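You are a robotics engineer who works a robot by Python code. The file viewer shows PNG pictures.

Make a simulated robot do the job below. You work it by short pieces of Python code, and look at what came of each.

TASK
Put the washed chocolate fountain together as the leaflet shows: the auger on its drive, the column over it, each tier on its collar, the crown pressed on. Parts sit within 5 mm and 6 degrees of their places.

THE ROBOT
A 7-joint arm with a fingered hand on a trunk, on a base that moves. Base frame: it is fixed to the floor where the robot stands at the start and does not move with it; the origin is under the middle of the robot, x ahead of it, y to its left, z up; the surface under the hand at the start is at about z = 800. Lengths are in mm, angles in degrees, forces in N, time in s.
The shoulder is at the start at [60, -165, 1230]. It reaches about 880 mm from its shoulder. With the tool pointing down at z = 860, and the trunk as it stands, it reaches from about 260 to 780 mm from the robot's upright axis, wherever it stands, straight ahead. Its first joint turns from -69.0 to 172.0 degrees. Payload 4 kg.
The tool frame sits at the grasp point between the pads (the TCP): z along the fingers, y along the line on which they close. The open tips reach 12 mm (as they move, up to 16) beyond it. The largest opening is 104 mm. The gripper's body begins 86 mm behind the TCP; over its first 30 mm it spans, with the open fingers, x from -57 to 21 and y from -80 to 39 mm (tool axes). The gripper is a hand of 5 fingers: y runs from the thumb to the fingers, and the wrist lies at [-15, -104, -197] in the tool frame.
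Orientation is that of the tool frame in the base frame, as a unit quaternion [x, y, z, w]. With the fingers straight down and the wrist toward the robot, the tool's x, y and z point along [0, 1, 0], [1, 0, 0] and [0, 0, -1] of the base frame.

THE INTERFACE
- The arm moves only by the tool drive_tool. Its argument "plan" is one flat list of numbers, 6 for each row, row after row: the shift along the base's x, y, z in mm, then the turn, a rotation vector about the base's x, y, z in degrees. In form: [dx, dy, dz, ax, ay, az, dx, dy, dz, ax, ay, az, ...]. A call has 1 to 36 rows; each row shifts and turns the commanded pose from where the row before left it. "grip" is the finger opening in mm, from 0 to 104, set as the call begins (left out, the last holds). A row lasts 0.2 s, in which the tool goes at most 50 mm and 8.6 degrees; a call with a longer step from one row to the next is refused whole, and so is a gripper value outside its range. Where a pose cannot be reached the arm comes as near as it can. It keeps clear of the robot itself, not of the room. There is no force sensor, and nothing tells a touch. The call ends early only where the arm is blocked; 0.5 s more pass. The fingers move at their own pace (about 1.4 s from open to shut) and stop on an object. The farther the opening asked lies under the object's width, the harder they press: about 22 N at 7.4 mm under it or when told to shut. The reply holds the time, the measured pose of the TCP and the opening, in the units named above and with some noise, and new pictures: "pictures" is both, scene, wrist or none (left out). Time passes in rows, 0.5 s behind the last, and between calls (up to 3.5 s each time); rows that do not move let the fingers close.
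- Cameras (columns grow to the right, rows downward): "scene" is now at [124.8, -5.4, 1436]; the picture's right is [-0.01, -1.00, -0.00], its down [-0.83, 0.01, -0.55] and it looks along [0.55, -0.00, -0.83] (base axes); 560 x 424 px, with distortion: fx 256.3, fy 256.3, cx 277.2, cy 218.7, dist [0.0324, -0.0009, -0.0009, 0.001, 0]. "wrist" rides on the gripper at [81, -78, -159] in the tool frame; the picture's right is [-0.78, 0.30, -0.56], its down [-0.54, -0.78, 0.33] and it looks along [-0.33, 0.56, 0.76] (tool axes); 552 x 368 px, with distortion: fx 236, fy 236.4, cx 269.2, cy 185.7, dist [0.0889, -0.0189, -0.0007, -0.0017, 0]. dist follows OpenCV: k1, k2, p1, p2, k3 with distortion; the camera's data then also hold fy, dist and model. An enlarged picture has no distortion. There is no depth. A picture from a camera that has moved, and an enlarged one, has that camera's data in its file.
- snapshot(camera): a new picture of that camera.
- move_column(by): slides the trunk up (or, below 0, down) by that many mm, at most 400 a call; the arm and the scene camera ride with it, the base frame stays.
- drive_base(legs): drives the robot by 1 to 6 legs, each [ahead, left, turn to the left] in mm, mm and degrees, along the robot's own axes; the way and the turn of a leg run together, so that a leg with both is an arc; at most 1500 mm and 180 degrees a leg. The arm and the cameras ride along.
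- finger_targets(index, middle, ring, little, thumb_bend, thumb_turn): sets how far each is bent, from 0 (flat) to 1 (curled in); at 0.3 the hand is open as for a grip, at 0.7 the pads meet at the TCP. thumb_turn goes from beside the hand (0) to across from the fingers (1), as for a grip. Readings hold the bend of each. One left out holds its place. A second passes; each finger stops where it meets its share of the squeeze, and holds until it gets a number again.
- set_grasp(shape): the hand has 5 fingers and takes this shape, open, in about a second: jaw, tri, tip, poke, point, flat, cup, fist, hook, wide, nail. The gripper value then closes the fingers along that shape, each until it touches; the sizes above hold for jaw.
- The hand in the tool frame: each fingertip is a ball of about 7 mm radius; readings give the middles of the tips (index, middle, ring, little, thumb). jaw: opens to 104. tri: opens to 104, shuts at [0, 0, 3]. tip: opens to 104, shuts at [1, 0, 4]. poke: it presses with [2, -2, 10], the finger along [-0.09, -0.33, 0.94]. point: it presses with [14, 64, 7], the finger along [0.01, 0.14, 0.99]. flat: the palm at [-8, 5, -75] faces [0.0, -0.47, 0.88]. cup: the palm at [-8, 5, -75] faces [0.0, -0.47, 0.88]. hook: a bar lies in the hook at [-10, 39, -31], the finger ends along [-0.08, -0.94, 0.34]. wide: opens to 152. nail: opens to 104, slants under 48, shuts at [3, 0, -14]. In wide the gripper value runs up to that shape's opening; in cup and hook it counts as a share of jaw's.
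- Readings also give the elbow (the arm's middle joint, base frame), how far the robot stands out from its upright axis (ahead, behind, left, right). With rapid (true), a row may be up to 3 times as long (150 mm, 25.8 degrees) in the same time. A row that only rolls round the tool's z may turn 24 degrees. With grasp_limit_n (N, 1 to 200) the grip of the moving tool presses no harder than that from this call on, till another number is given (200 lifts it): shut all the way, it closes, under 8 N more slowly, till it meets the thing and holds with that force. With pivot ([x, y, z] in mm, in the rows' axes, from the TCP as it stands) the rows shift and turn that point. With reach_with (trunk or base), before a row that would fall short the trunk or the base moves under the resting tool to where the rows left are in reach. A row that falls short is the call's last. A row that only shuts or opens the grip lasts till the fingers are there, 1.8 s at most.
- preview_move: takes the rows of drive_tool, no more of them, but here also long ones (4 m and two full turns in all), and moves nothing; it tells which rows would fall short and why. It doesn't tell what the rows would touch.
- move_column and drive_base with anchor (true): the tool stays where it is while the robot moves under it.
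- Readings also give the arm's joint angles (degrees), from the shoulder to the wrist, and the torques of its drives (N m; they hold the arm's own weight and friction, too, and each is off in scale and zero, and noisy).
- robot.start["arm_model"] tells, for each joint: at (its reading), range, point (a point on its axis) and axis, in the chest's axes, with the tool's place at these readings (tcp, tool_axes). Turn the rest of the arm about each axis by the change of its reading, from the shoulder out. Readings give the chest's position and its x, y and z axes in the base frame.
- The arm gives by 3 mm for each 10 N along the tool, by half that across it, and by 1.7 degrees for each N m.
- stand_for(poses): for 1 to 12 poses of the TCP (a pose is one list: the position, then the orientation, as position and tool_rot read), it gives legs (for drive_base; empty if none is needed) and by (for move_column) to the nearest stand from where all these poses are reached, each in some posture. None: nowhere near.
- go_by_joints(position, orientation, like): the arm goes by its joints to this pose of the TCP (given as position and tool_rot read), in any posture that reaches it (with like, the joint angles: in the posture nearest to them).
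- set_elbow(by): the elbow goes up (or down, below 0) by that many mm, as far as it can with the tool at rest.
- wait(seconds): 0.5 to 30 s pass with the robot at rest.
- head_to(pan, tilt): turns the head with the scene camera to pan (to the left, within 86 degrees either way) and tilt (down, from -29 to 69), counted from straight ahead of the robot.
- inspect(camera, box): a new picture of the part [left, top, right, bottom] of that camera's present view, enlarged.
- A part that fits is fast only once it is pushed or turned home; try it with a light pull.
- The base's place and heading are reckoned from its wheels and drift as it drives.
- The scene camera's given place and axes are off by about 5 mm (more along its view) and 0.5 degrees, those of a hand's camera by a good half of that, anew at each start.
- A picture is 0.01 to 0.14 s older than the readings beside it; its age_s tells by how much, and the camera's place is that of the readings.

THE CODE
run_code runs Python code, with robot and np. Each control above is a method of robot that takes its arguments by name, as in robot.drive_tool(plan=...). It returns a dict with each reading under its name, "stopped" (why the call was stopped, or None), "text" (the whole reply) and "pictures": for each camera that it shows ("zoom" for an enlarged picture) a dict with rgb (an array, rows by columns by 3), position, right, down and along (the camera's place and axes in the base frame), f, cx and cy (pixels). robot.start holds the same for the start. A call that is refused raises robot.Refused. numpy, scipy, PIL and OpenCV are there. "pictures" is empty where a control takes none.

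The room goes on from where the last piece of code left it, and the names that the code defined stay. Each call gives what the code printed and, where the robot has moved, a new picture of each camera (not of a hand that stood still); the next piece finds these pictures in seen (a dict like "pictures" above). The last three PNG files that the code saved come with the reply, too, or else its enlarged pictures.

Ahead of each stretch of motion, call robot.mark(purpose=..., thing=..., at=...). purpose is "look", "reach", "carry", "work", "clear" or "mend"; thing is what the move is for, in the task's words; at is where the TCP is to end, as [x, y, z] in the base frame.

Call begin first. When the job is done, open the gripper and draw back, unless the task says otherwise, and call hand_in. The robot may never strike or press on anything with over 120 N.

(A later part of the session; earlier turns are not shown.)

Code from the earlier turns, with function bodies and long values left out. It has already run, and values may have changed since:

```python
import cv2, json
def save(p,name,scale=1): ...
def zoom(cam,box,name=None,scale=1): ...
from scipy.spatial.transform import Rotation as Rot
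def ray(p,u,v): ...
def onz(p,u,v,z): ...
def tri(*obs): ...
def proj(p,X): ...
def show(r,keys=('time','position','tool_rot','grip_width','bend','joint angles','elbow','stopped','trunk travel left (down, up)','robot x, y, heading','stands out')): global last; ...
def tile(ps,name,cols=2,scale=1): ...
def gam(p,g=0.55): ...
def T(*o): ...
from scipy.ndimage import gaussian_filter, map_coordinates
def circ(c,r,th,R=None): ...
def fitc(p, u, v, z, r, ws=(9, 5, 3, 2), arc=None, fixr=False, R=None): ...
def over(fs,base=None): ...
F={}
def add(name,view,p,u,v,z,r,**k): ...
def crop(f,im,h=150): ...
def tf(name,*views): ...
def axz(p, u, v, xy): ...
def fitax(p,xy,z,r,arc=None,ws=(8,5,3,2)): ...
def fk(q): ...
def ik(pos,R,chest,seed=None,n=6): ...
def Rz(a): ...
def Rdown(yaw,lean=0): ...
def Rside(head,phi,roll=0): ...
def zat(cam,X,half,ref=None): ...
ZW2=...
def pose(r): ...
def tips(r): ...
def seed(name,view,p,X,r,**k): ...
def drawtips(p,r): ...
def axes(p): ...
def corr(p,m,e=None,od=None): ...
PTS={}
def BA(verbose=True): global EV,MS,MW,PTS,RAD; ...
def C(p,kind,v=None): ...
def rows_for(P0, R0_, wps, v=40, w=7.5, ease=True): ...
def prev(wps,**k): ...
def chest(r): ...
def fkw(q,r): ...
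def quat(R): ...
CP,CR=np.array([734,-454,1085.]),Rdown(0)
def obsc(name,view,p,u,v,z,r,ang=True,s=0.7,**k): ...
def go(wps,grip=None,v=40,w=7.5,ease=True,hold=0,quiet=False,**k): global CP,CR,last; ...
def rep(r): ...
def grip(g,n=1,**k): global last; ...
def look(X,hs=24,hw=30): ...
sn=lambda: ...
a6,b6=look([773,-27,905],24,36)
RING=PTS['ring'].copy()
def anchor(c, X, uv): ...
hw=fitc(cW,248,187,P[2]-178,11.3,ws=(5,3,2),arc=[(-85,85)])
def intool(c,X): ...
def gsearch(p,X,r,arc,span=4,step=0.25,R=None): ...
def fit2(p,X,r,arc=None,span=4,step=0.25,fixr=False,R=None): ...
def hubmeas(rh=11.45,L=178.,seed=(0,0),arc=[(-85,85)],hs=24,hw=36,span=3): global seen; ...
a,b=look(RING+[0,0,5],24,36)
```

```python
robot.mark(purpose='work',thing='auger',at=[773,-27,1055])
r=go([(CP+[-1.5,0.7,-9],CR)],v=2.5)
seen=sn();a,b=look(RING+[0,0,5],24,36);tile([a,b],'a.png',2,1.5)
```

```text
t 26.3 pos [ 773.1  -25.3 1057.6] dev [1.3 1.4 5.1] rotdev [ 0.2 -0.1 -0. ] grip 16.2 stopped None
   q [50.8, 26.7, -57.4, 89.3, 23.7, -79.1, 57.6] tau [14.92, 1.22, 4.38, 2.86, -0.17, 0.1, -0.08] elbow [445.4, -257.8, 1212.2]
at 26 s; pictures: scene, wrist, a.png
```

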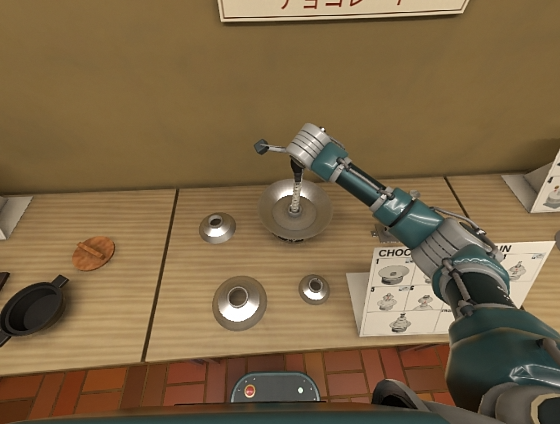

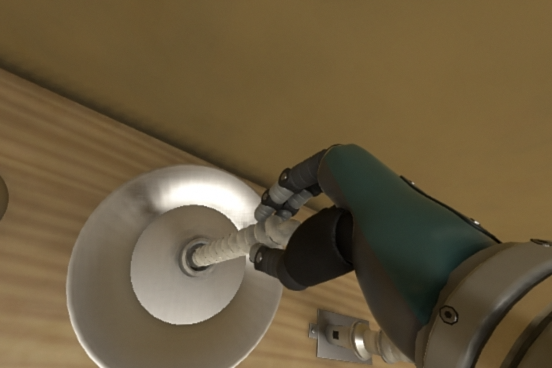

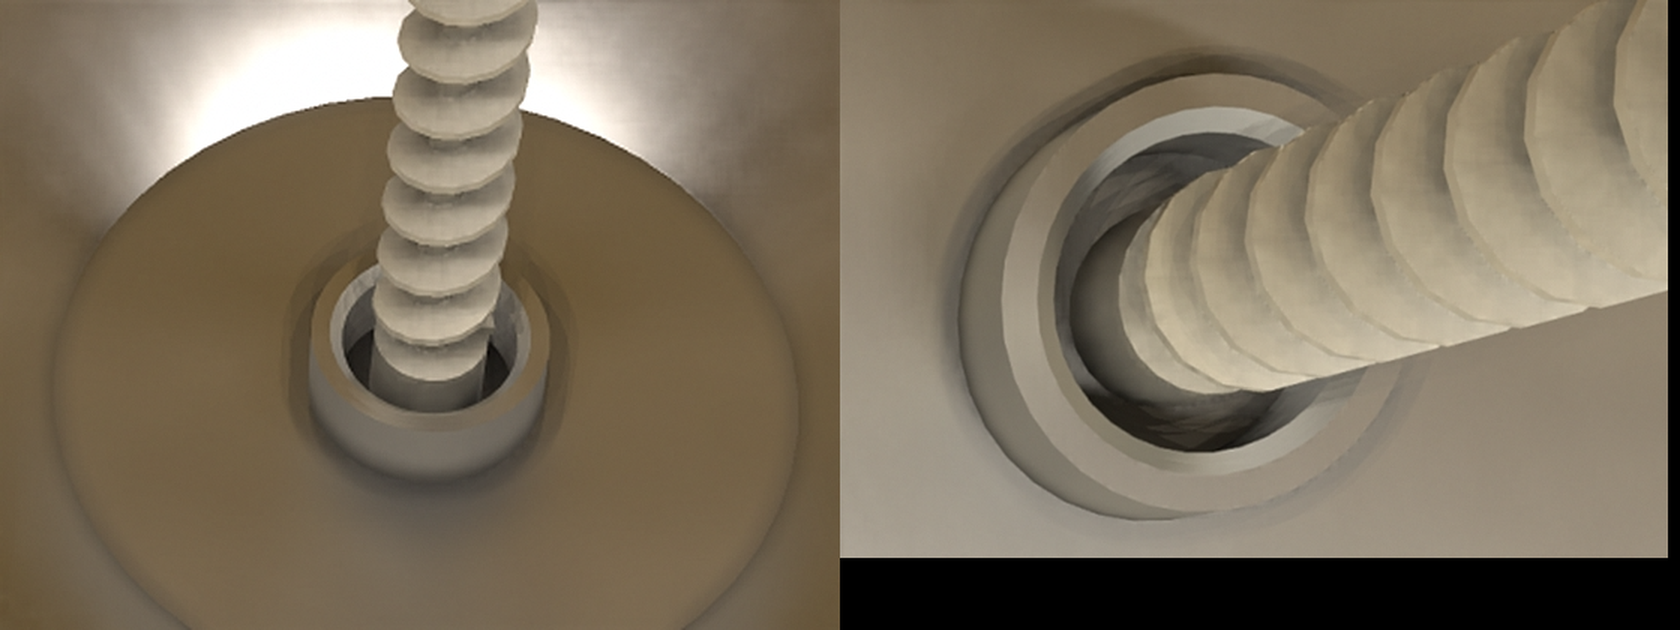

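```python
def zsearch(p,xy,r,zs,arc):
    im=p['rgb'].astype(float); g=gaussian_filter(np.log(im.mean(2)+10),1.0); gy,gx=np.gradient(g)
    a0=np.arctan2(*(p['position'][:2]-xy)[[1,0]]);th=a0+np.radians(np.concatenate([np.arange(a,b,2.) for a,b in arc]));out=[]
    for z in zs:
        X=np.r_[xy,z];Q=proj(p,circ(X,r,th));t=proj(p,circ(X,r,th+1e-3))-Q;t/=np.linalg.norm(t,axis=1)[:,None];co=[Q[:,1],Q[:,0]]
        out.append(abs(np.mean(map_coordinates(gx,co,order=1)*t[:,1]-map_coordinates(gy,co,order=1)*t[:,0])))
    out=np.array(out);pk=[i for i in range(1,len(zs)-1) if out[i]>out[i-1] and out[i]>=out[i+1]]
    return [(round(float(zs[i]),1),round(float(out[i]),3)) for i in sorted(pk,key=lambda i:-out[i])[:5]]
c=anchor(C(ZW2['ring'],'W'),RING,F[('ring','W2')]['uv'])
print('outer foot',zsearch(c,RING[:2],23.95,np.arange(870,900,.2),[(-50,50)]))
for rr in (17.2,17.6,18): print('inner',rr,zsearch(c,RING[:2],rr,np.arange(870,900,.2),[(130,230)]))
cW=C(b,'W');rg=fit2(cW,RING,23.95,[(-115,115)],span=3);c=anchor(cW,RING,rg['uv'])
print('now outer foot',zsearch(c,RING[:2],23.95,np.arange(870,900,.2),[(-50,50)]))
print('hub edges',zsearch(c,RING[:2],11.45,np.arange(870,905,.2),[(-50,50)]))
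cW=C(b6,'W');print('hub edges hover',zsearch(cW,hw['c'][:2],11.45,np.arange(900,935,.2),[(-50,50)]))
```

```text
outer foot [(881.6, 0.055), (879.2, 0.035), (873.8, 0.015), (877.0, 0.015), (897.6, 0.007)]
inner 17.2 [(895.6, 0.207), (882.2, 0.052), (880.0, 0.046), (875.4, 0.019), (892.8, 0.002)]
inner 17.6 [(894.8, 0.208), (881.4, 0.052), (879.2, 0.046), (874.4, 0.019), (892.2, 0.003)]
inner 18 [(894.0, 0.204), (880.6, 0.053), (878.6, 0.046), (873.6, 0.019), (891.4, 0.003)]
now outer foot [(879.2, 0.101), (897.2, 0.073), (881.8, 0.055), (875.0, 0.014), (875.6, 0.014)]
hub edges [(879.2, 0.147), (897.6, 0.121), (882.8, 0.053), (871.2, 0.046), (870.8, 0.046)]
hub edges hover [(900.4, 0.018), (929.8, 0.011), (909.6, 0.009), (905.0, 0.008), (907.2, 0.006)]
at 26 s; pictures: none, as the robot has not moved
```

```python
robot.mark(purpose='clear',thing='auger',at=[772,-27,1135])
r=go([(CP+[0.5,-0.3,3.5],CR)],v=4)
r=grip(62)
r=go([([772.3,-27,1135],CR)],v=30); r8=r
seen=sn()
a8=zat('scene',[773,-27,990],48,C(seen['scene'],'S'));b8=zat('wrist',[773,-27,1030],70,C(seen['wrist'],'W'))
tile([a8,b8],'a.png',2,1.5)
```

```text
t 27.5 pos [ 773.3  -25.5 1058. ] dev [1.  1.5 2. ] rotdev [0.1 0.1 0.1] grip 16.3 stopped None
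   q [50.9, 26.7, -57.4, 89.4, 23.8, -79.5, 57.5] tau [17.11, 1.25, 5.7, 3.84, -0.56, 0.44, -0.01] elbow [444.4, -253.0, 1209.4]
t 29.4 pos [ 773.3  -25.6 1057.5] dev [1.  1.4 1.5] rotdev [0.1 0.1 0.1] grip 62.3 stopped None
   q [50.8, 26.7, -57.4, 89.3, 23.8, -79.4, 57.5] tau [17.91, 1.6, 5.83, 4.3, -0.57, 0.46, 0.01] elbow [444.4, -253.0, 1209.4]
   tips [[7.8, 37.7, 3.6], [-8.1, 37.9, 4.2], [-25.5, -7.0, -55.4], [-37.0, -8.3, -62.9], [0.2, -39.0, 2.4]] [0.46, 0.46, 0.95, 0.97, 0.46, 1.0]
t 30.9 pos [ 772.5  -27.4 1135.7] dev [ 0.2 -0.4  0.7] rotdev [0.1 0.1 0.1] grip 62.3 stopped None
   q [57.3, 27.2, -54.5, 93.9, 29.3, -88.5, 55.7] tau [17.72, 1.52, 6.68, 3.65, -0.51, 0.38, 0.03] elbow [462.0, -258.7, 1243.8]
at 31 s; pictures: scene, wrist, a.png
```

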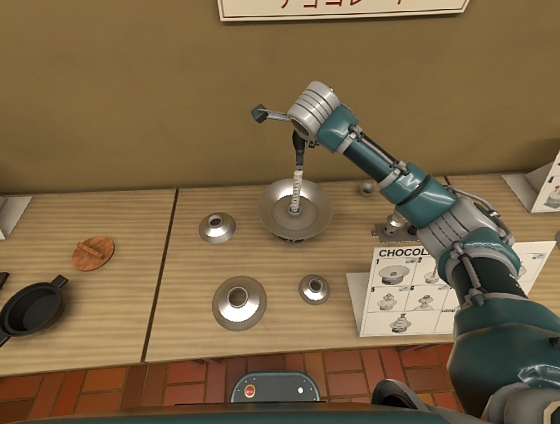

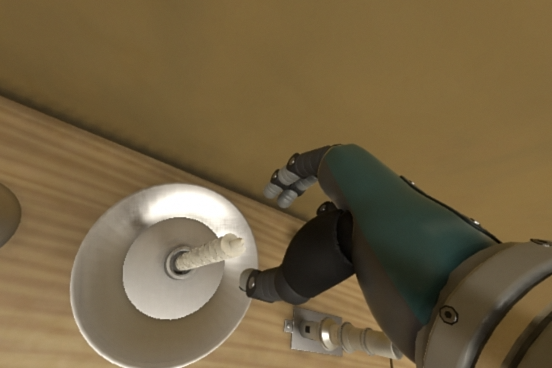

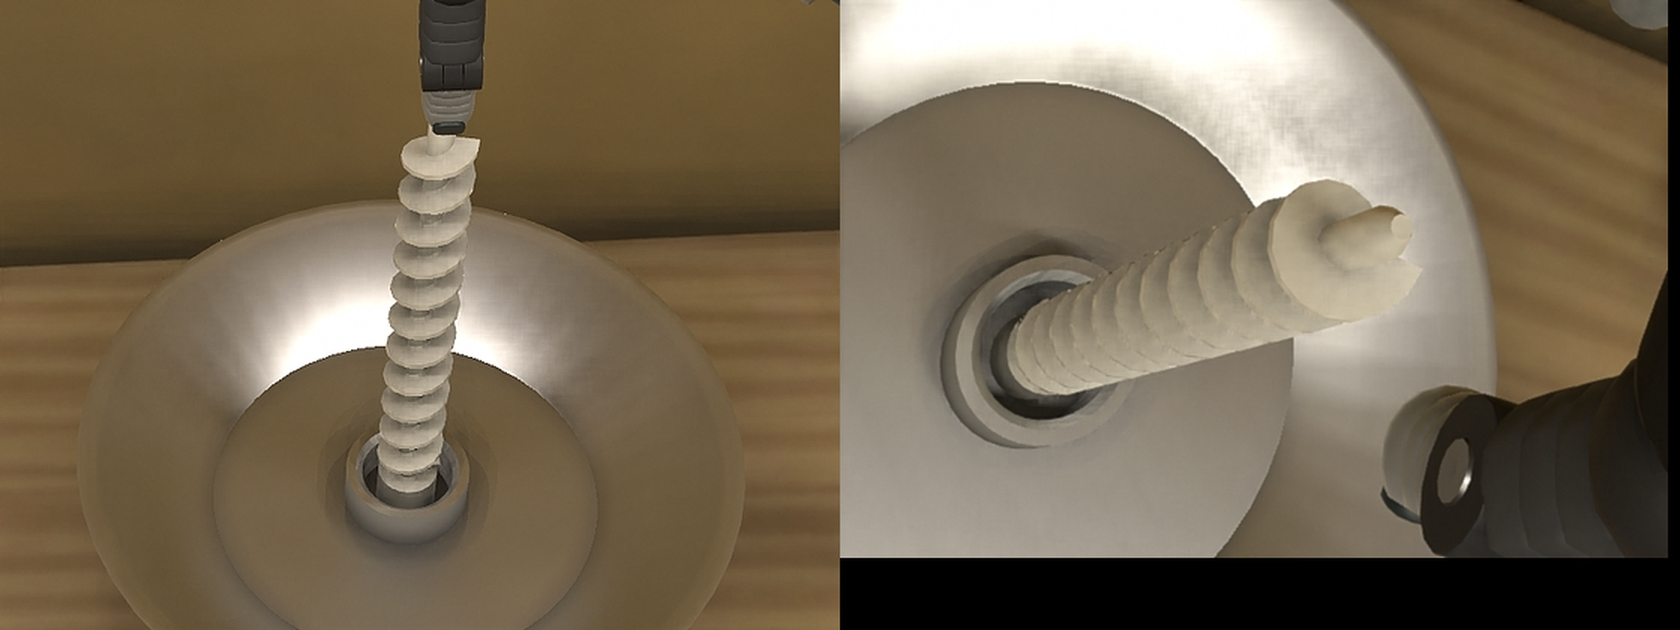

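```python
print('auger tip',onz(C(b8,'W'),373,151.5,1094.5))
robot.mark(purpose='reach',thing='column',at=[730,-365,1000])
wps=[([760,-120,1135],Rdown(-8)),([732,-345,1095],Rdown(-8)),([729.7,-364.9,1065],Rdown(-8))]
prev(wps+[([729.7,-364.9,1000],Rdown(-8))])
r=go(wps,v=42,grip=72)
r=robot.finger_targets(ring=0.3,little=0.3);last=r;rep(r);print(r['fingertips'],r['bend'],r['shape']);r9=r
seen=sn()
a9=zat('scene',[730,-365,1020],30,C(seen['scene'],'S'));b9=zat('wrist',[730,-365,1010],60,C(seen['wrist'],'W'))
cS=C(a9,'S');cW=C(b9,'W')
f1=fit2(cS,PTS['coltop'],14.1,None);f2=fit2(cW,PTS['coltop'],14.1,None)
print(f1['c'],f1['r'],f1['med'],f2['c'],f2['r'],f2['med'])
tile([over([f1]),over([f2])],'a.png',2,1.5)
```

```text
auger tip [ 772.4  -26.1 1094.5]
13 every row is in reach
fingertips at the last pose, as now bent (base frame): [[769.0, -362.0, 996.0], [766.0, -378.0, 996.0], [719.0, -389.0, 1056.0], [716.0, -400.0, 1062.0], [691.0, -360.0, 997.0]]
t 33.4 pos [ 729.  -368.4 1064.9] dev [-0.7 -3.5 -0.1] rotdev [0.2 0.1 0.1] grip 72.3 stopped None
   q [37.8, 64.4, -41.7, 86.4, 54.5, -53.7, 26.6] tau [12.46, 10.99, 7.01, 2.5, -0.31, 0.75, 0.06] elbow [308.8, -418.8, 1285.6]
t 34.7 pos [ 728.9 -368.2 1065.1] dev [-0.8 -3.3  0.1] rotdev [0.1 0.1 0.1] grip 71.9 stopped None
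   q [37.9, 64.4, -41.7, 86.4, 54.4, -53.8, 26.7] tau [13.25, 10.14, 7.48, 2.45, -0.19, 0.7, -0.02] elbow [308.8, -418.8, 1285.6]
[[8.2, 43.2, 4.1], [-7.8, 42.3, 4.0], [-26.7, -2.9, -38.8], [-39.1, -5.5, -47.8], [-0.5, -43.6, 2.8]] [0.43, 0.43, 0.85, 0.87, 0.42, 0.99] fingers
[ 729.9 -366.1 1023.3] 14.17196327805113 0.1384033150348341 [ 729.2 -363.8 1023.3] 14.139458783954938 0.08041238617218731
at 35 s; pictures: scene, wrist, a.png
```

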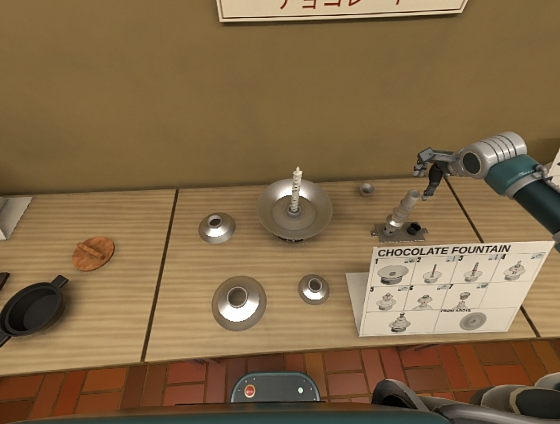

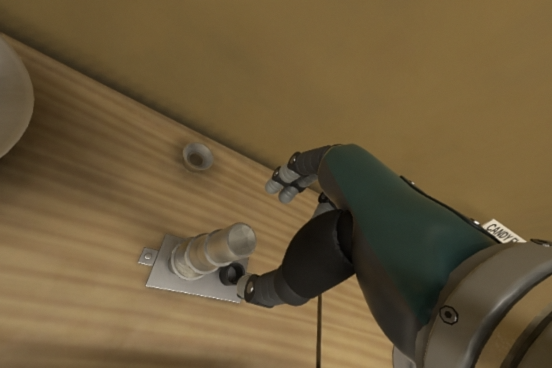

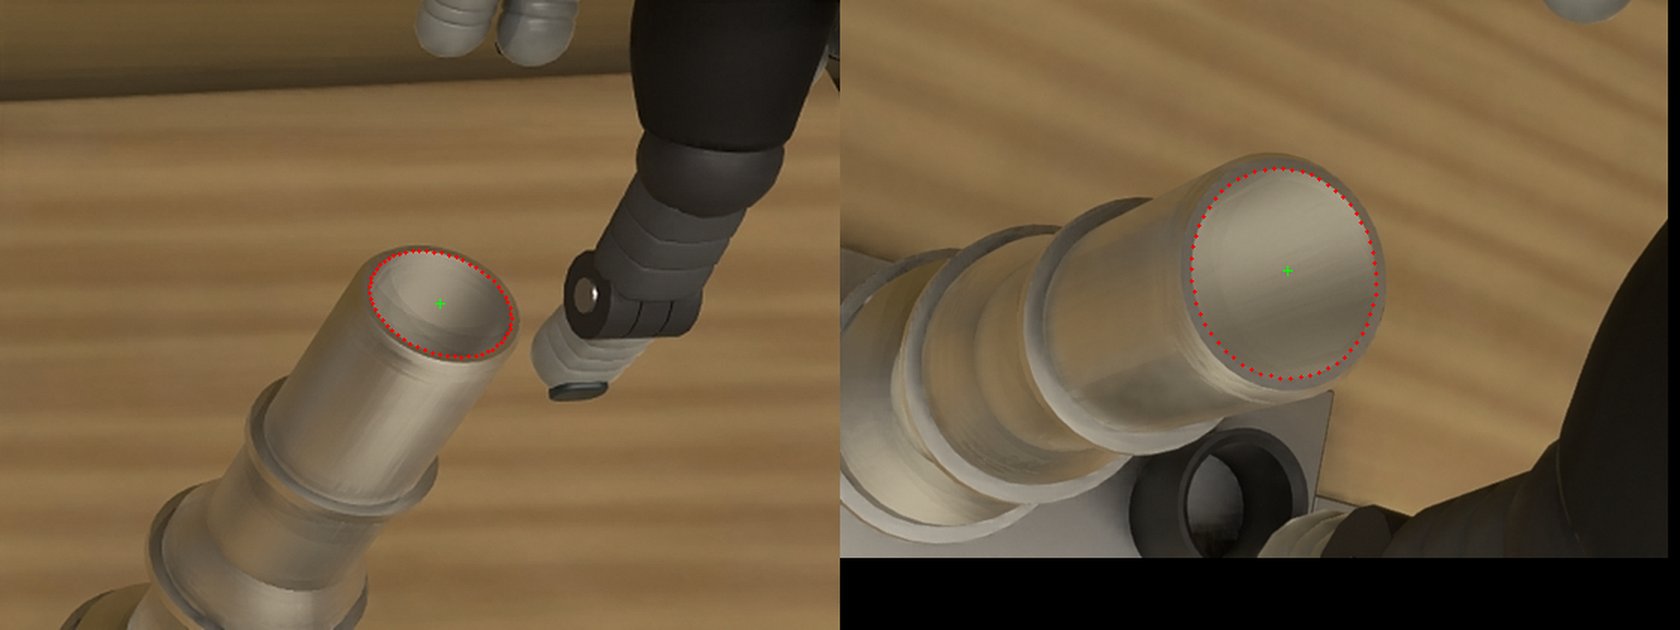

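```python
r=go([(CP+[0.3,2.5,-25],CR)],v=12);print(r['fingertips'],r['bend'],r['shape'])
```

```text
t 36.3 pos [ 729.4 -363.4 1039. ] dev [-0.6 -1.  -1. ] rotdev [0.1 0.1 0.1] grip 71.9 stopped None
   q [37.8, 63.6, -45.0, 84.9, 53.1, -50.6, 28.2] tau [13.7, 9.99, 7.09, 2.67, -0.3, 0.62, 0.05] elbow [304.9, -416.0, 1276.6]
[[8.2, 43.2, 4.1], [-7.8, 42.3, 4.0], [-26.9, 21.2, -16.9], [-37.8, 11.8, -29.8], [-0.5, -43.6, 2.8]] [0.43, 0.43, 0.7, 0.74, 0.43, 0.99] fingers
at 36 s; pictures: scene, wrist
```

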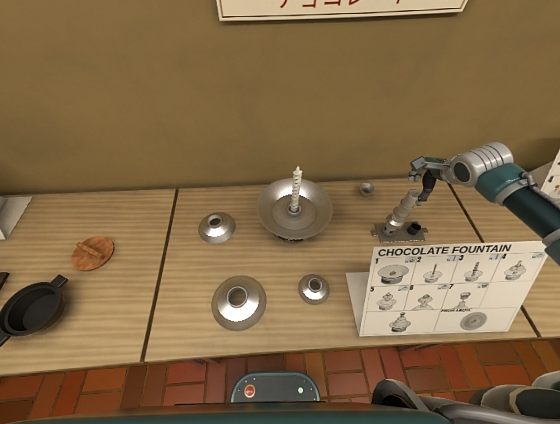

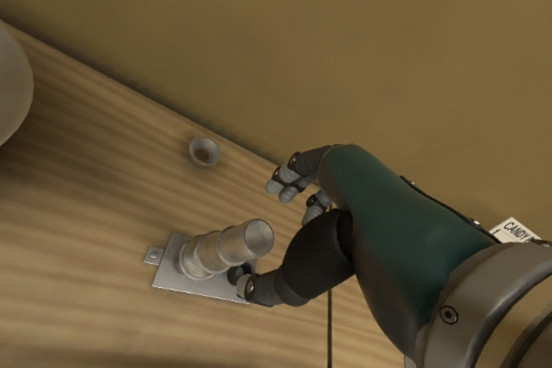

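```python
r=go([(CP+[0,-1.2,-37],CR)],v=12);print(r['fingertips'],r['bend'])
r=robot.finger_targets(index=0.72,middle=0.72,thumb_bend=0.72);last=r;rep(r);print(r['fingertips'],r['bend'])
```

```text
t 38.0 pos [ 729.3 -363.8 1001.5] dev [-0.7 -0.2 -1.5] rotdev [0.1 0.1 0.1] grip 72.2 stopped None
   q [35.5, 61.0, -45.7, 81.0, 51.1, -46.4, 27.7] tau [12.57, 10.15, 6.91, 2.44, -0.18, 0.79, -0.02] elbow [312.7, -406.7, 1263.6]
[[8.2, 43.2, 4.1], [-7.8, 42.3, 4.0], [-26.2, 33.5, -6.0], [-38.3, 19.7, -21.6], [-0.5, -43.6, 2.8]] [0.43, 0.43, 0.52, 0.67, 0.43, 0.99]
t 39.3 pos [ 729.3 -363.7 1001.9] dev [-0.7 -0.1 -1.1] rotdev [0.1 0.1 0.1] grip 26.2 stopped None
   q [35.5, 61.0, -45.7, 81.0, 51.2, -46.4, 27.7] tau [13.02, 10.65, 6.46, 2.57, -0.19, 0.74, 0.02] elbow [312.7, -406.7, 1263.6]
[[7.4, 31.3, 5.9], [-12.8, 29.1, 6.1], [-26.4, 43.4, -2.0], [-37.9, 27.3, -16.7], [4.1, -10.5, 3.0]] [0.5, 0.52, 0.43, 0.58, 0.69, 1.0]
at 39 s; pictures: scene, wrist
```

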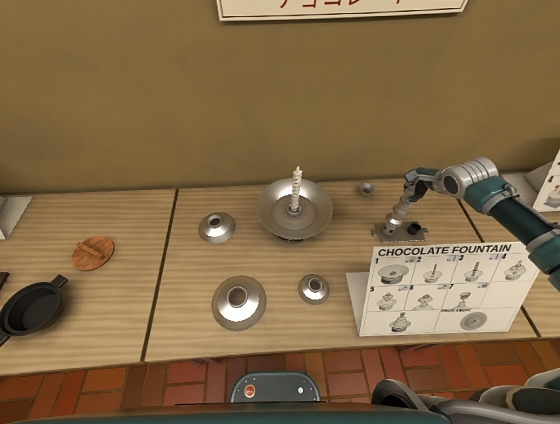

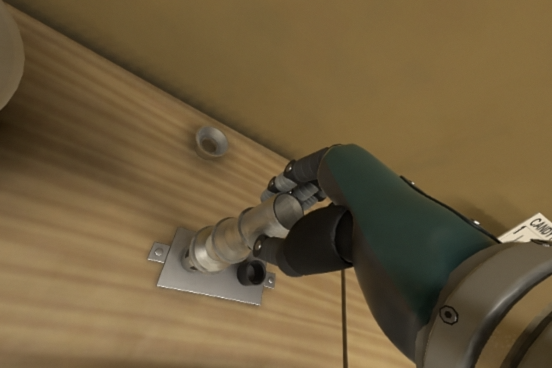

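```python
r10=last;P,R=pose(last)
seen=sn()
a10=zat('scene',[733,-365,915],48,C(seen['scene'],'S'));b10=zoom('wrist',[165,170,325,290])
save(a10,'a.png',2);save(b10,'b.png',2)
```

```text
at 39 s; pictures: a.png, b.png
```

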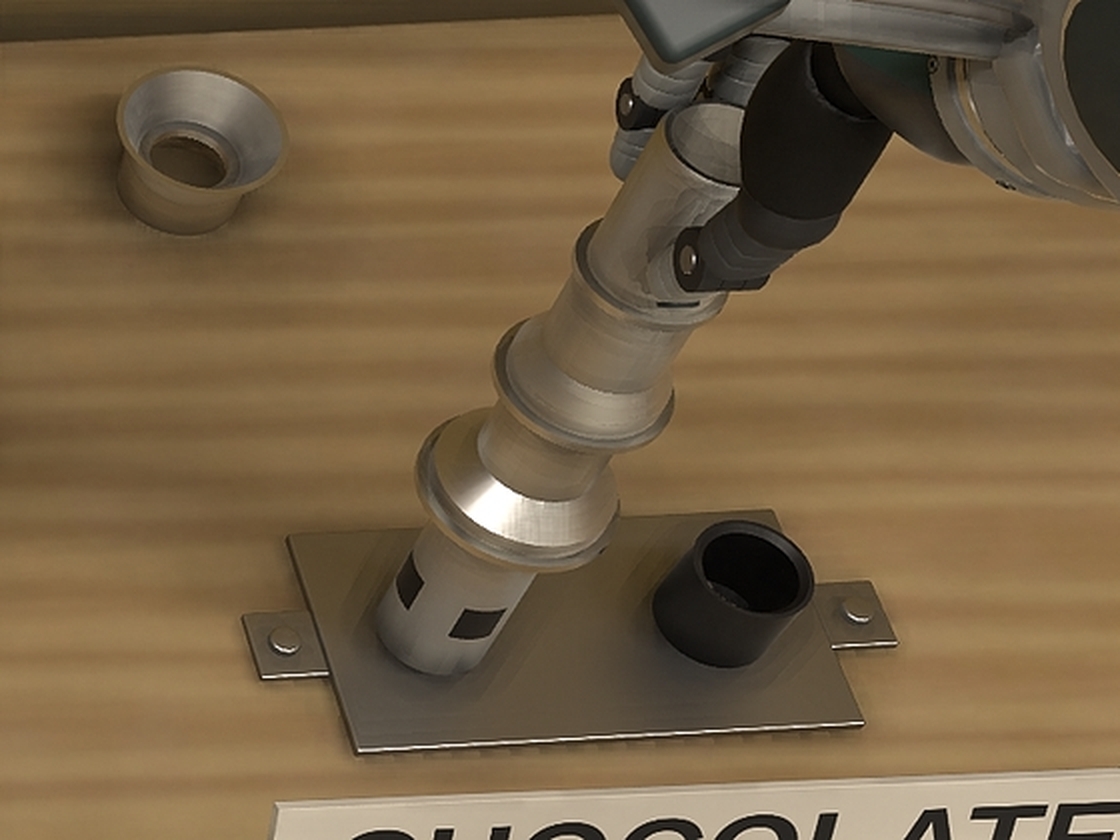

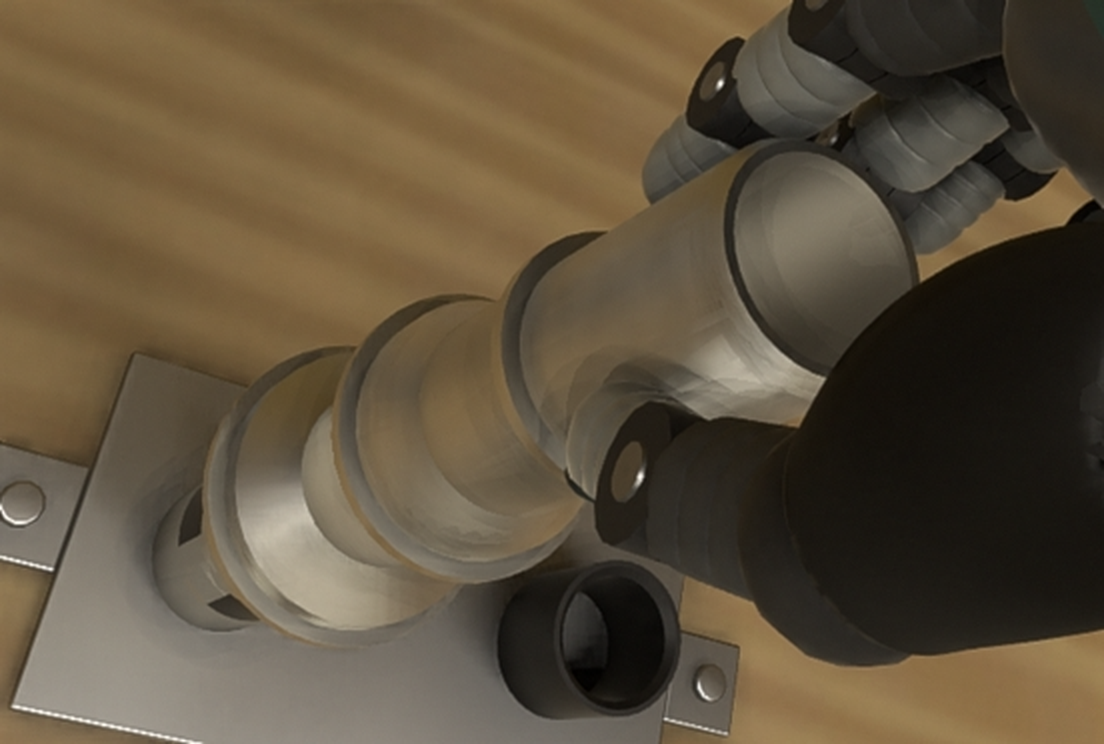

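```python
cS=C(a10,'S');cW=C(b10,'W')
ft=fit2(cW,onz(cW,412,130,1023.3),14.1,[(-150,40),(100,210)],span=2);print('top W',ft['c'],ft['r'],ft['med'])
fb=fit2(cW,[730,-365,803],16.3,[(-55,70)],span=4,fixr=True);print('bot W',fb['c'],fb['r'],fb['med'])
fbs=fit2(cS,[730,-365,803],16.3,[(-75,75)],span=4);print('bot S',fbs['c'],fbs['r'],fbs['med'])
fts=fit2(cS,ft['c'],14.1,[(-150,20)],span=3,fixr=True);print('top S',fts['c'],fts['r'],fts['med'])
tile([over([ft,fb]),over([fbs,fts])],'a.png',2,1.5)
```

```text
top W [ 743.5 -367.7 1023.3] 14.27607795176682 0.161420979511745
bot W [ 730.  -366.1  803. ] 16.300387178431244 0.3245887207836178
bot S [ 731.7 -366.5  803. ] 16.429057229245913 0.1112051980264971
top S [ 744.4 -366.9 1023.3] 14.099422138757337 0.2611153589671402
at 39 s; pictures: a.png
```

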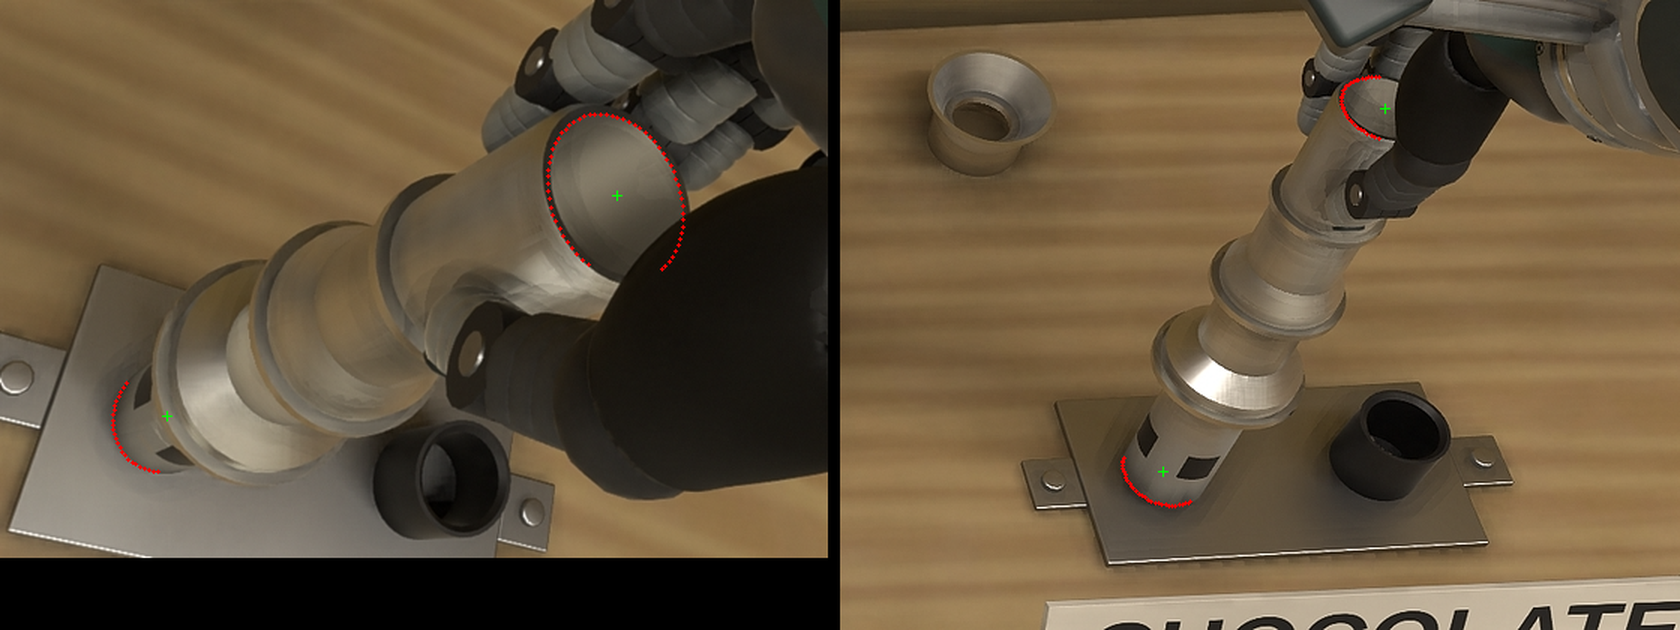

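```python
def align(a,b=(0,0,1)):
    a=np.array(a,float)/np.linalg.norm(a);b=np.array(b,float);v=np.cross(a,b);s=np.linalg.norm(v)
    return Rot.from_rotvec(v/(s+1e-12)*np.arctan2(s,a@b)).as_matrix()
B=np.array([730.8,-366.3,803]);Tt=np.array([744,-367.3,1023.3])
Q=align(Tt-B);P1=B+Q@(CP-B);R1=Q@CR
robot.mark(purpose='carry',thing='column',at=[762,-25,1078])
r=go([(P1+[0,0,2],R1),(P1+[0,0,25],R1),(P1+[0,0,100],R1)],v=16,w=2);print(r['fingertips'],r['bend']);r11=r
P,R=pose(r);seen=sn()
a11=zat('scene',B+[0,0,205],52,C(seen['scene'],'S'));b11=zoom('wrist',[165,170,325,290])
tile([a11,b11],'a.png',2,1.5)
```

```text
t 41.7 pos [ 720.  -363.8 1101.4] dev [ 2.  -1.1 -1.2] rotdev [0.2 0.3 0.1] grip 25.9 stopped None
   q [37.4, 69.7, -40.7, 93.6, 54.6, -53.5, 31.1] tau [14.04, 11.88, 9.39, 2.62, -0.36, 1.01, 0.05] elbow [287.2, -430.9, 1303.1]
[[9.6, 32.5, 5.9], [-12.8, 31.1, 6.5], [-27.2, 47.2, -1.6], [-39.1, 30.8, -16.4], [3.1, -7.3, 3.9]] [0.49, 0.5, 0.4, 0.55, 0.74, 1.0]
at 42 s; pictures: scene, wrist, a.png
```

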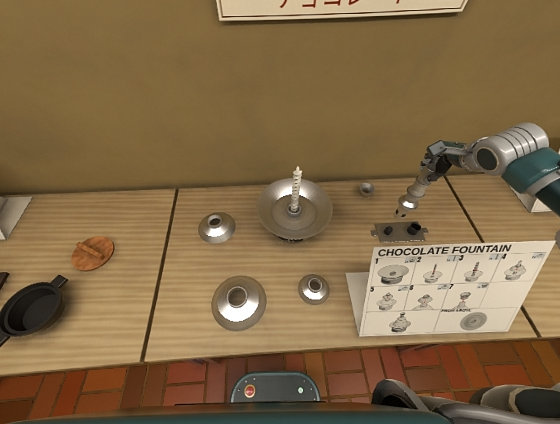

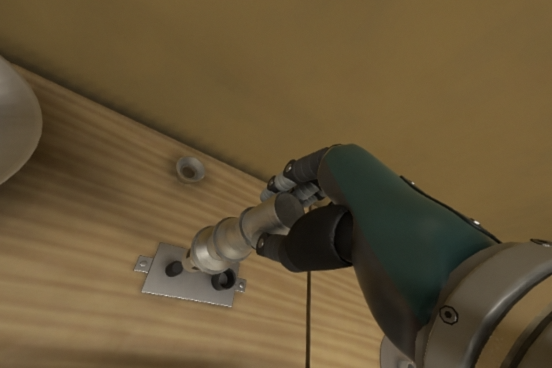

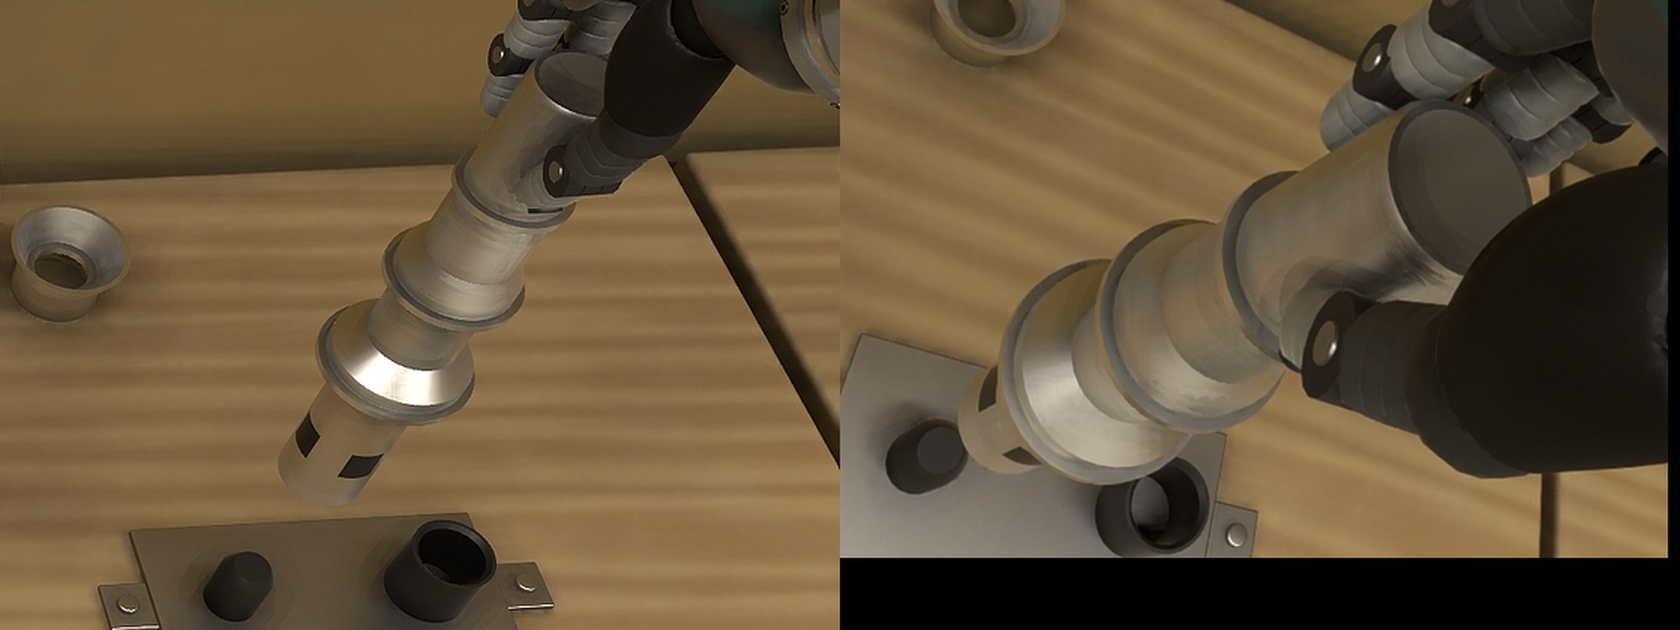

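```python
cS=C(a11,'S');cW=C(b11,'W')
zt=1023.3+99
ft=fit2(cW,onz(cW,412,127,zt),14.15,[(-150,40),(130,210)],span=2);print('top W',ft['c'],ft['r'],ft['med'])
fts=fit2(cS,ft['c'],14.15,[(-150,20)],span=3,fixr=True);print('top S',fts['c'],fts['r'],fts['med'])
fb=fit2(cW,onz(cW,113,276,zt-220),16.4,[(-60,75)],span=4,fixr=True);print('bot W',fb['c'],fb['r'],fb['med'])
fbs=fit2(cS,onz(cS,217,311,zt-220),16.4,[(-80,80)],span=4);print('bot S',fbs['c'],fbs['r'],fbs['med'])
Tt,e1=tri((cW,*ft['uv']),(cS,*fts['uv']));B,e2=tri((cW,*fb['uv']),(cS,*fbs['uv']));print(Tt,e1,B,e2,np.linalg.norm(Tt-B))
tile([over([ft,fb]),over([fbs,fts])],'a.png',2,1.5)
```

```text
top W [ 736.4 -368.5 1122.3] 14.158348496738743 0.16581187135238795
top S [ 735.6 -368.1 1122.3] 14.149890190179264 0.2662619699889112
bot W [ 731.2 -366.6  902.3] 16.400293022394344 0.16787465954721975
bot S [ 732.4 -368.8  902.3] 17.072181329585085 0.10300961814560769
[ 738.3 -370.4 1119.5] [0.0, 0.0] [ 730.  -366.   906.2] [0.6, 0.6] 213.51878020201937
at 42 s; pictures: a.png
```

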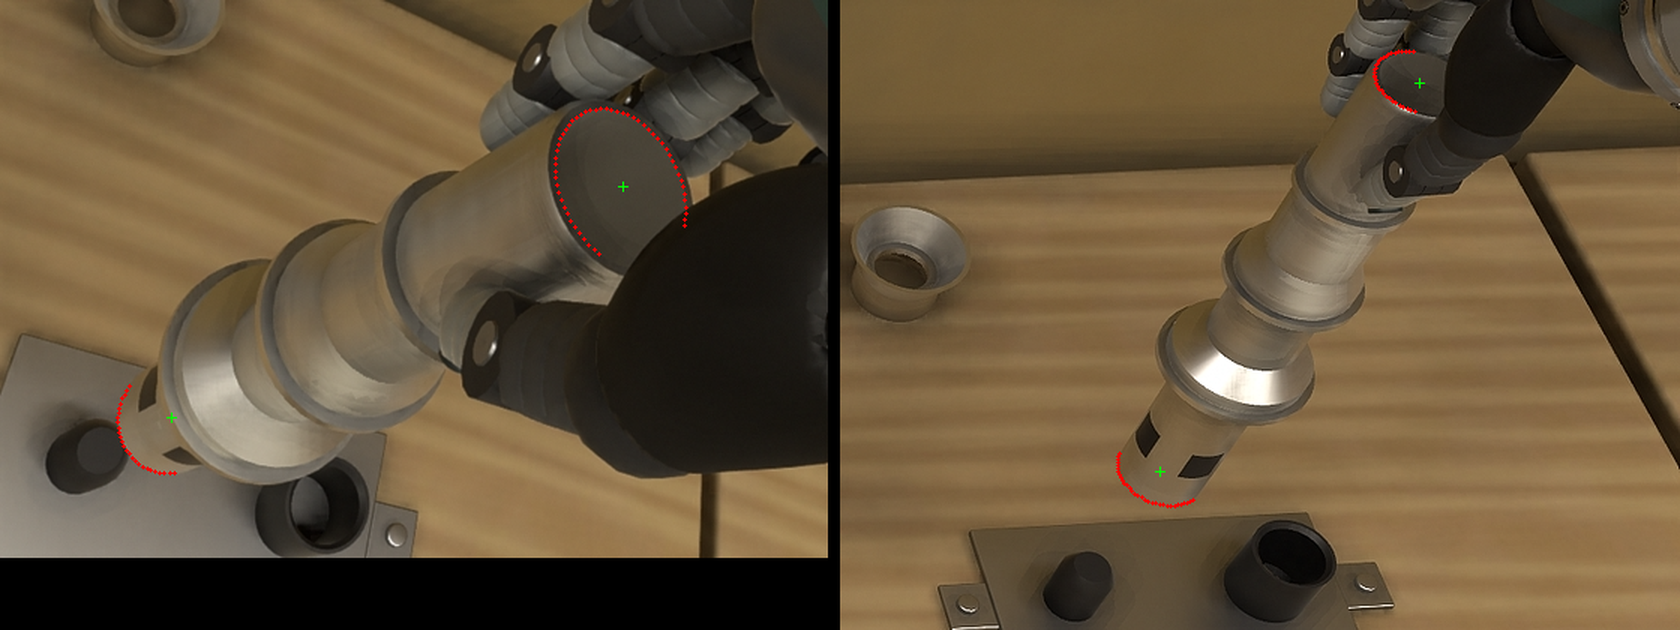

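```python
P,R=pose(r11)
tT=R.T@(np.array([736.1,-368.4,1122.3])-P);tB=R.T@(np.array([731.5,-367.2,902.3])-P);print(tT,tB)
Rc=align(CR@(tT-tB))@CR
AXY=np.array([772.6,-26.5])
def tcp_for(X,Rr,t): return np.array(X,float)-Rr@t
wps=[(tcp_for([738,-320,990],Rc,tB),Rc),(tcp_for([755,-190,1095],Rc,tB),Rc),(tcp_for([770,-70,1115],Rc,tB),Rc),(tcp_for([*AXY,1112],Rc,tB)+[0,-1.5,0],Rc),(tcp_for([*AXY,1101],Rc,tB)+[0,-1.5,0],Rc)]
prev(wps)
r=go(wps,v=36);print(r['fingertips'],r['bend']);r12=r
P,R=pose(r);seen=sn()
a12=zat('scene',[*AXY,1105],28,C(seen['scene'],'S'));b12=zat('wrist',[*AXY,1090],40,C(seen['wrist'],'W'))
tile([a12,b12],'a.png',2,1.5)
```

```text
[ -2.2  17.7 -20. ] [ -3.1   1.2 199.4]
14 every row is in reach
fingertips at the last pose, as now bent (base frame): [[790.0, -19.0, 1297.0], [786.0, -41.0, 1295.0], [800.0, -57.0, 1304.0], [781.0, -67.0, 1318.0], [750.0, -21.0, 1296.0]]
t 45.2 pos [ 757.6  -24.  1297.5] dev [ 0.7 -0.5 -2.3] rotdev [0.1 0.1 0. ] grip 25.8 stopped None
   q [73.4, 27.1, -51.5, 99.7, 38.6, -103.0, 56.2] tau [21.2, 0.66, 7.11, 1.9, -0.94, 0.8, 0.02] elbow [495.2, -258.7, 1321.3]
[[9.6, 32.5, 5.9], [-12.8, 31.1, 6.5], [-27.2, 47.2, -1.6], [-39.1, 30.8, -16.4], [3.1, -7.3, 3.9]] [0.49, 0.5, 0.4, 0.55, 0.75, 1.0]
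at 45 s; pictures: scene, wrist, a.png
```

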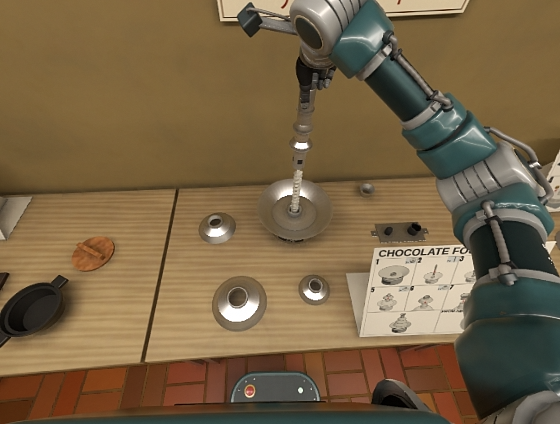

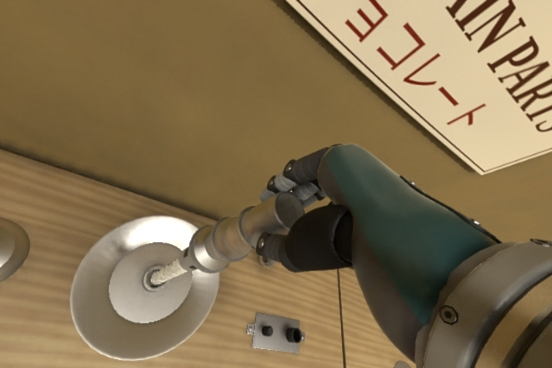

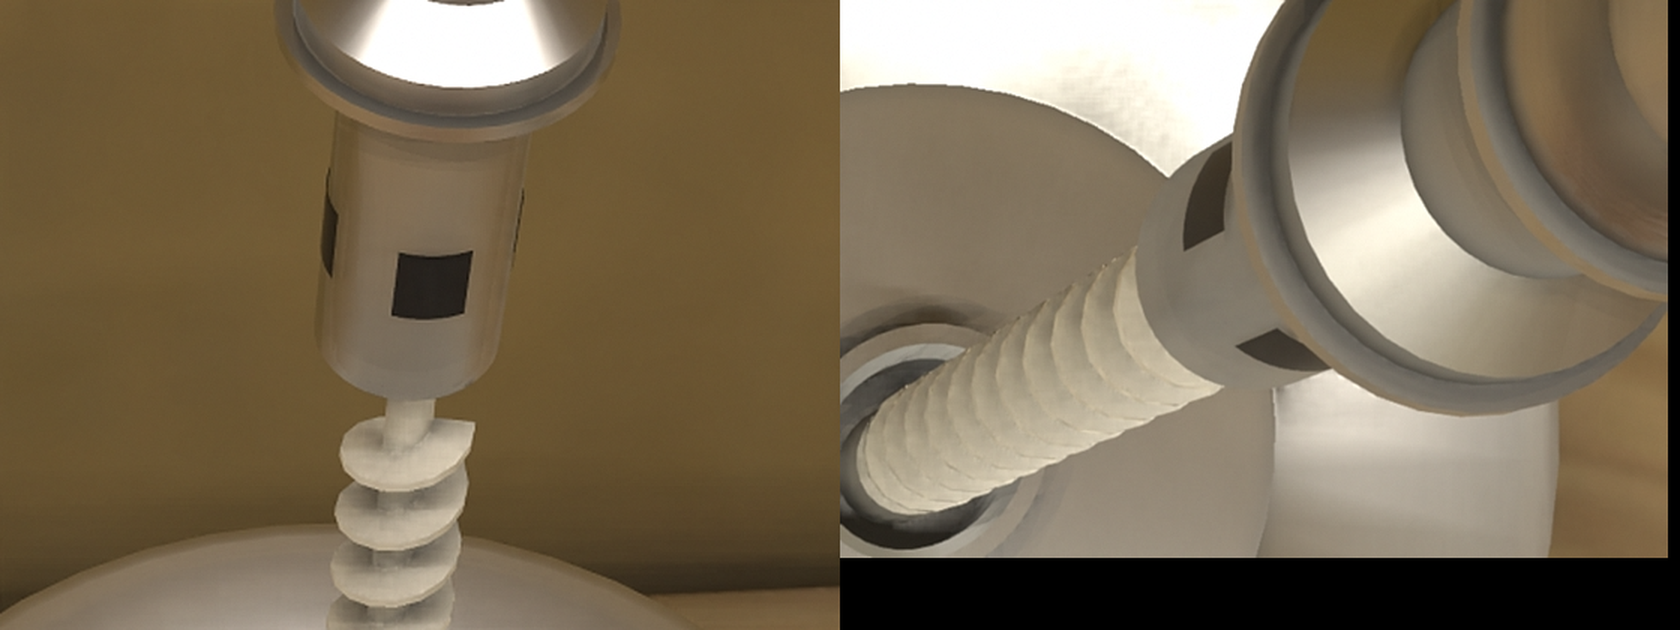

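```python
def rectv(c,xy,z0,z1,S=35,k=8,grid=True):
    h=np.r_[np.array(xy)-c['position'][:2],0];h/=np.linalg.norm(h);lat=np.array([h[1],-h[0],0])
    s=np.arange(-S,S,1/k);z=np.arange(z1,z0,-1/k)
    X=np.r_[xy,0][None,None]+s[None,:,None]*lat+z[:,None,None]*np.array([0,0,1.])
    uv=proj(c,X.reshape(-1,3)).reshape(len(z),len(s),2).astype(np.float32)
    im=cv2.remap(c['rgb'],uv[...,0],uv[...,1],cv2.INTER_CUBIC)
    return dict(im=im,s=s,z=z,lat=lat[:2],k=k)
def sil(rv,za,zb,r,w=4):
    m=(rv['z']>=za)&(rv['z']<=zb);im=gaussian_filter(np.log(rv['im'].astype(float)+25),(2,1,0))
    g=np.linalg.norm(np.gradient(im,axis=1),axis=2)[m].mean(0);s=rv['s'];k=rv['k']
    best=(0,)
    for c in np.arange(-w,w,1/k):
        for rr in np.arange(r-.8,r+.8,1/k):
            v=np.sqrt(np.interp(c-rr,s,g)*np.interp(c+rr,s,g))
            if v>best[0]:best=(v,c,rr)
    return round(best[1],2),round(best[2],2)
def showr(rv,marks=()):
    im=rv['im'].copy();k=rv['k'];x0=int(np.argmin(abs(rv['s'])))
    im[::6,x0]=(0,255,0)
    for m in marks:
        for sg in(-1,1): im[::8,int(round(x0+sg*m*k))]=(255,0,0)
    for z in np.arange(np.ceil(rv['z'][-1]/10)*10,rv['z'][0],10):
        y=int(np.argmin(abs(rv['z']-z)));cv2.putText(im,str(int(z)),(2,y+4),cv2.FONT_HERSHEY_SIMPLEX,.4,(255,255,0),1);im[y,36:46]=(255,255,0)
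    return im
rS=rectv(C(a12,'S'),AXY,1030,1150);rW=rectv(C(b12,'W'),AXY,1000,1120)
print(rS['lat'],rW['lat'])
print('col S',sil(rS,1104,1125,16.4),'shaft S',sil(rS,1081,1085,4.5,3))
print('col W',sil(rW,1100,1112,16.5),'aug W',sil(rW,1000,1050,12.3))
tile([showr(rS,(12.5,16.4)),showr(rW,(12.5,16.4))],'a.png')
```

```text
[-0.1 -1. ] [-0.7 -0.7]
col S (np.float64(-0.25), np.float64(15.85)) shaft S (np.float64(0.25), np.float64(4.58))
col W (np.float64(-2.0), np.float64(17.2)) aug W (np.float64(-0.5), np.float64(12.38))
at 45 s; pictures: a.png
```

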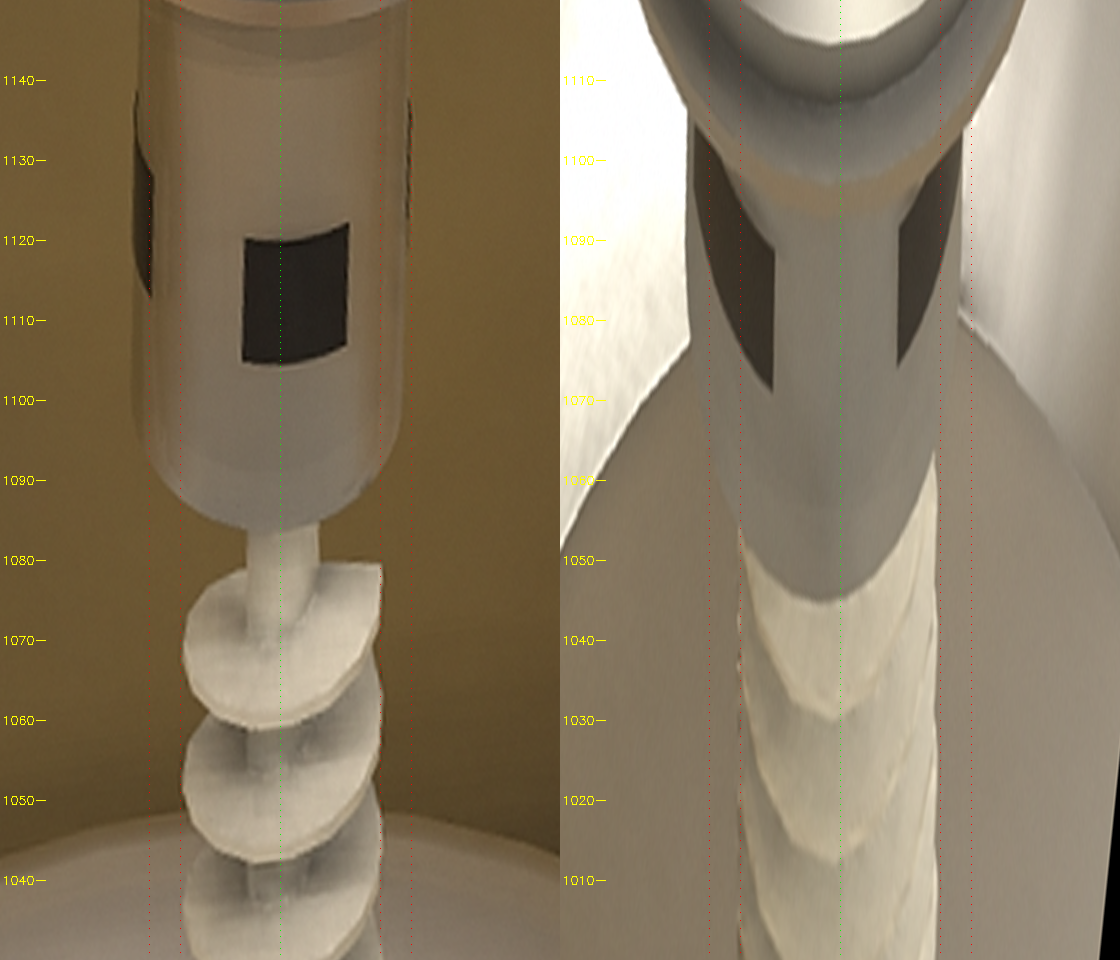

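```python
a12f=zat('scene',[*AXY,1215],72,C(seen['scene'],'S'));b12f=zoom('wrist',[165,170,325,290])
rS=rectv(C(a12f,'S'),AXY,1060,1330,S=45,k=4);rW=rectv(C(b12f,'W'),AXY,1060,1330,S=45,k=4)
cW=C(b12f,'W');ft=fit2(cW,P+R@tT,14.15,[(-150,40),(130,210)],span=2);print('top W',ft['c'],ft['r'],ft['med'],R.T@(ft['c']-P))
print('pred bottom',P+R@tB)
for za,zb,rr in [(1100,1120,16.9),(1170,1173,28.7),(1190,1200,16.9),(1220,1224,24.4),(1266,1270,19.8),(1278,1290,16.9)]: print(za,sil(rS,za,zb,rr,6),sil(rW,za,zb,rr,6))
tile([showr(rS,(16.9,)),showr(rW,(16.9,))],'a.png')
```

```text
top W [ 773.8  -29.6 1318.7] 14.369143538426433 0.23806222877510502 [ -3.2  18.3 -20. ]
pred bottom [ 773.   -28.2 1098.7]
1100 (np.float64(-1.25), np.float64(16.35)) (np.float64(-2.25), np.float64(17.1))
1170 (np.float64(-1.25), np.float64(27.9)) (np.float64(-2.5), np.float64(27.9))
1190 (np.float64(0.25), np.float64(17.1)) (np.float64(3.25), np.float64(17.6))
1220 (np.float64(-0.25), np.float64(23.6)) (np.float64(-0.25), np.float64(24.6))
1266 (np.float64(2.0), np.float64(19.75)) (np.float64(-0.5), np.float64(19.0))
1278 (np.float64(2.25), np.float64(16.85)) (np.float64(0.5), np.float64(16.85))
at 45 s; pictures: a.png
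```

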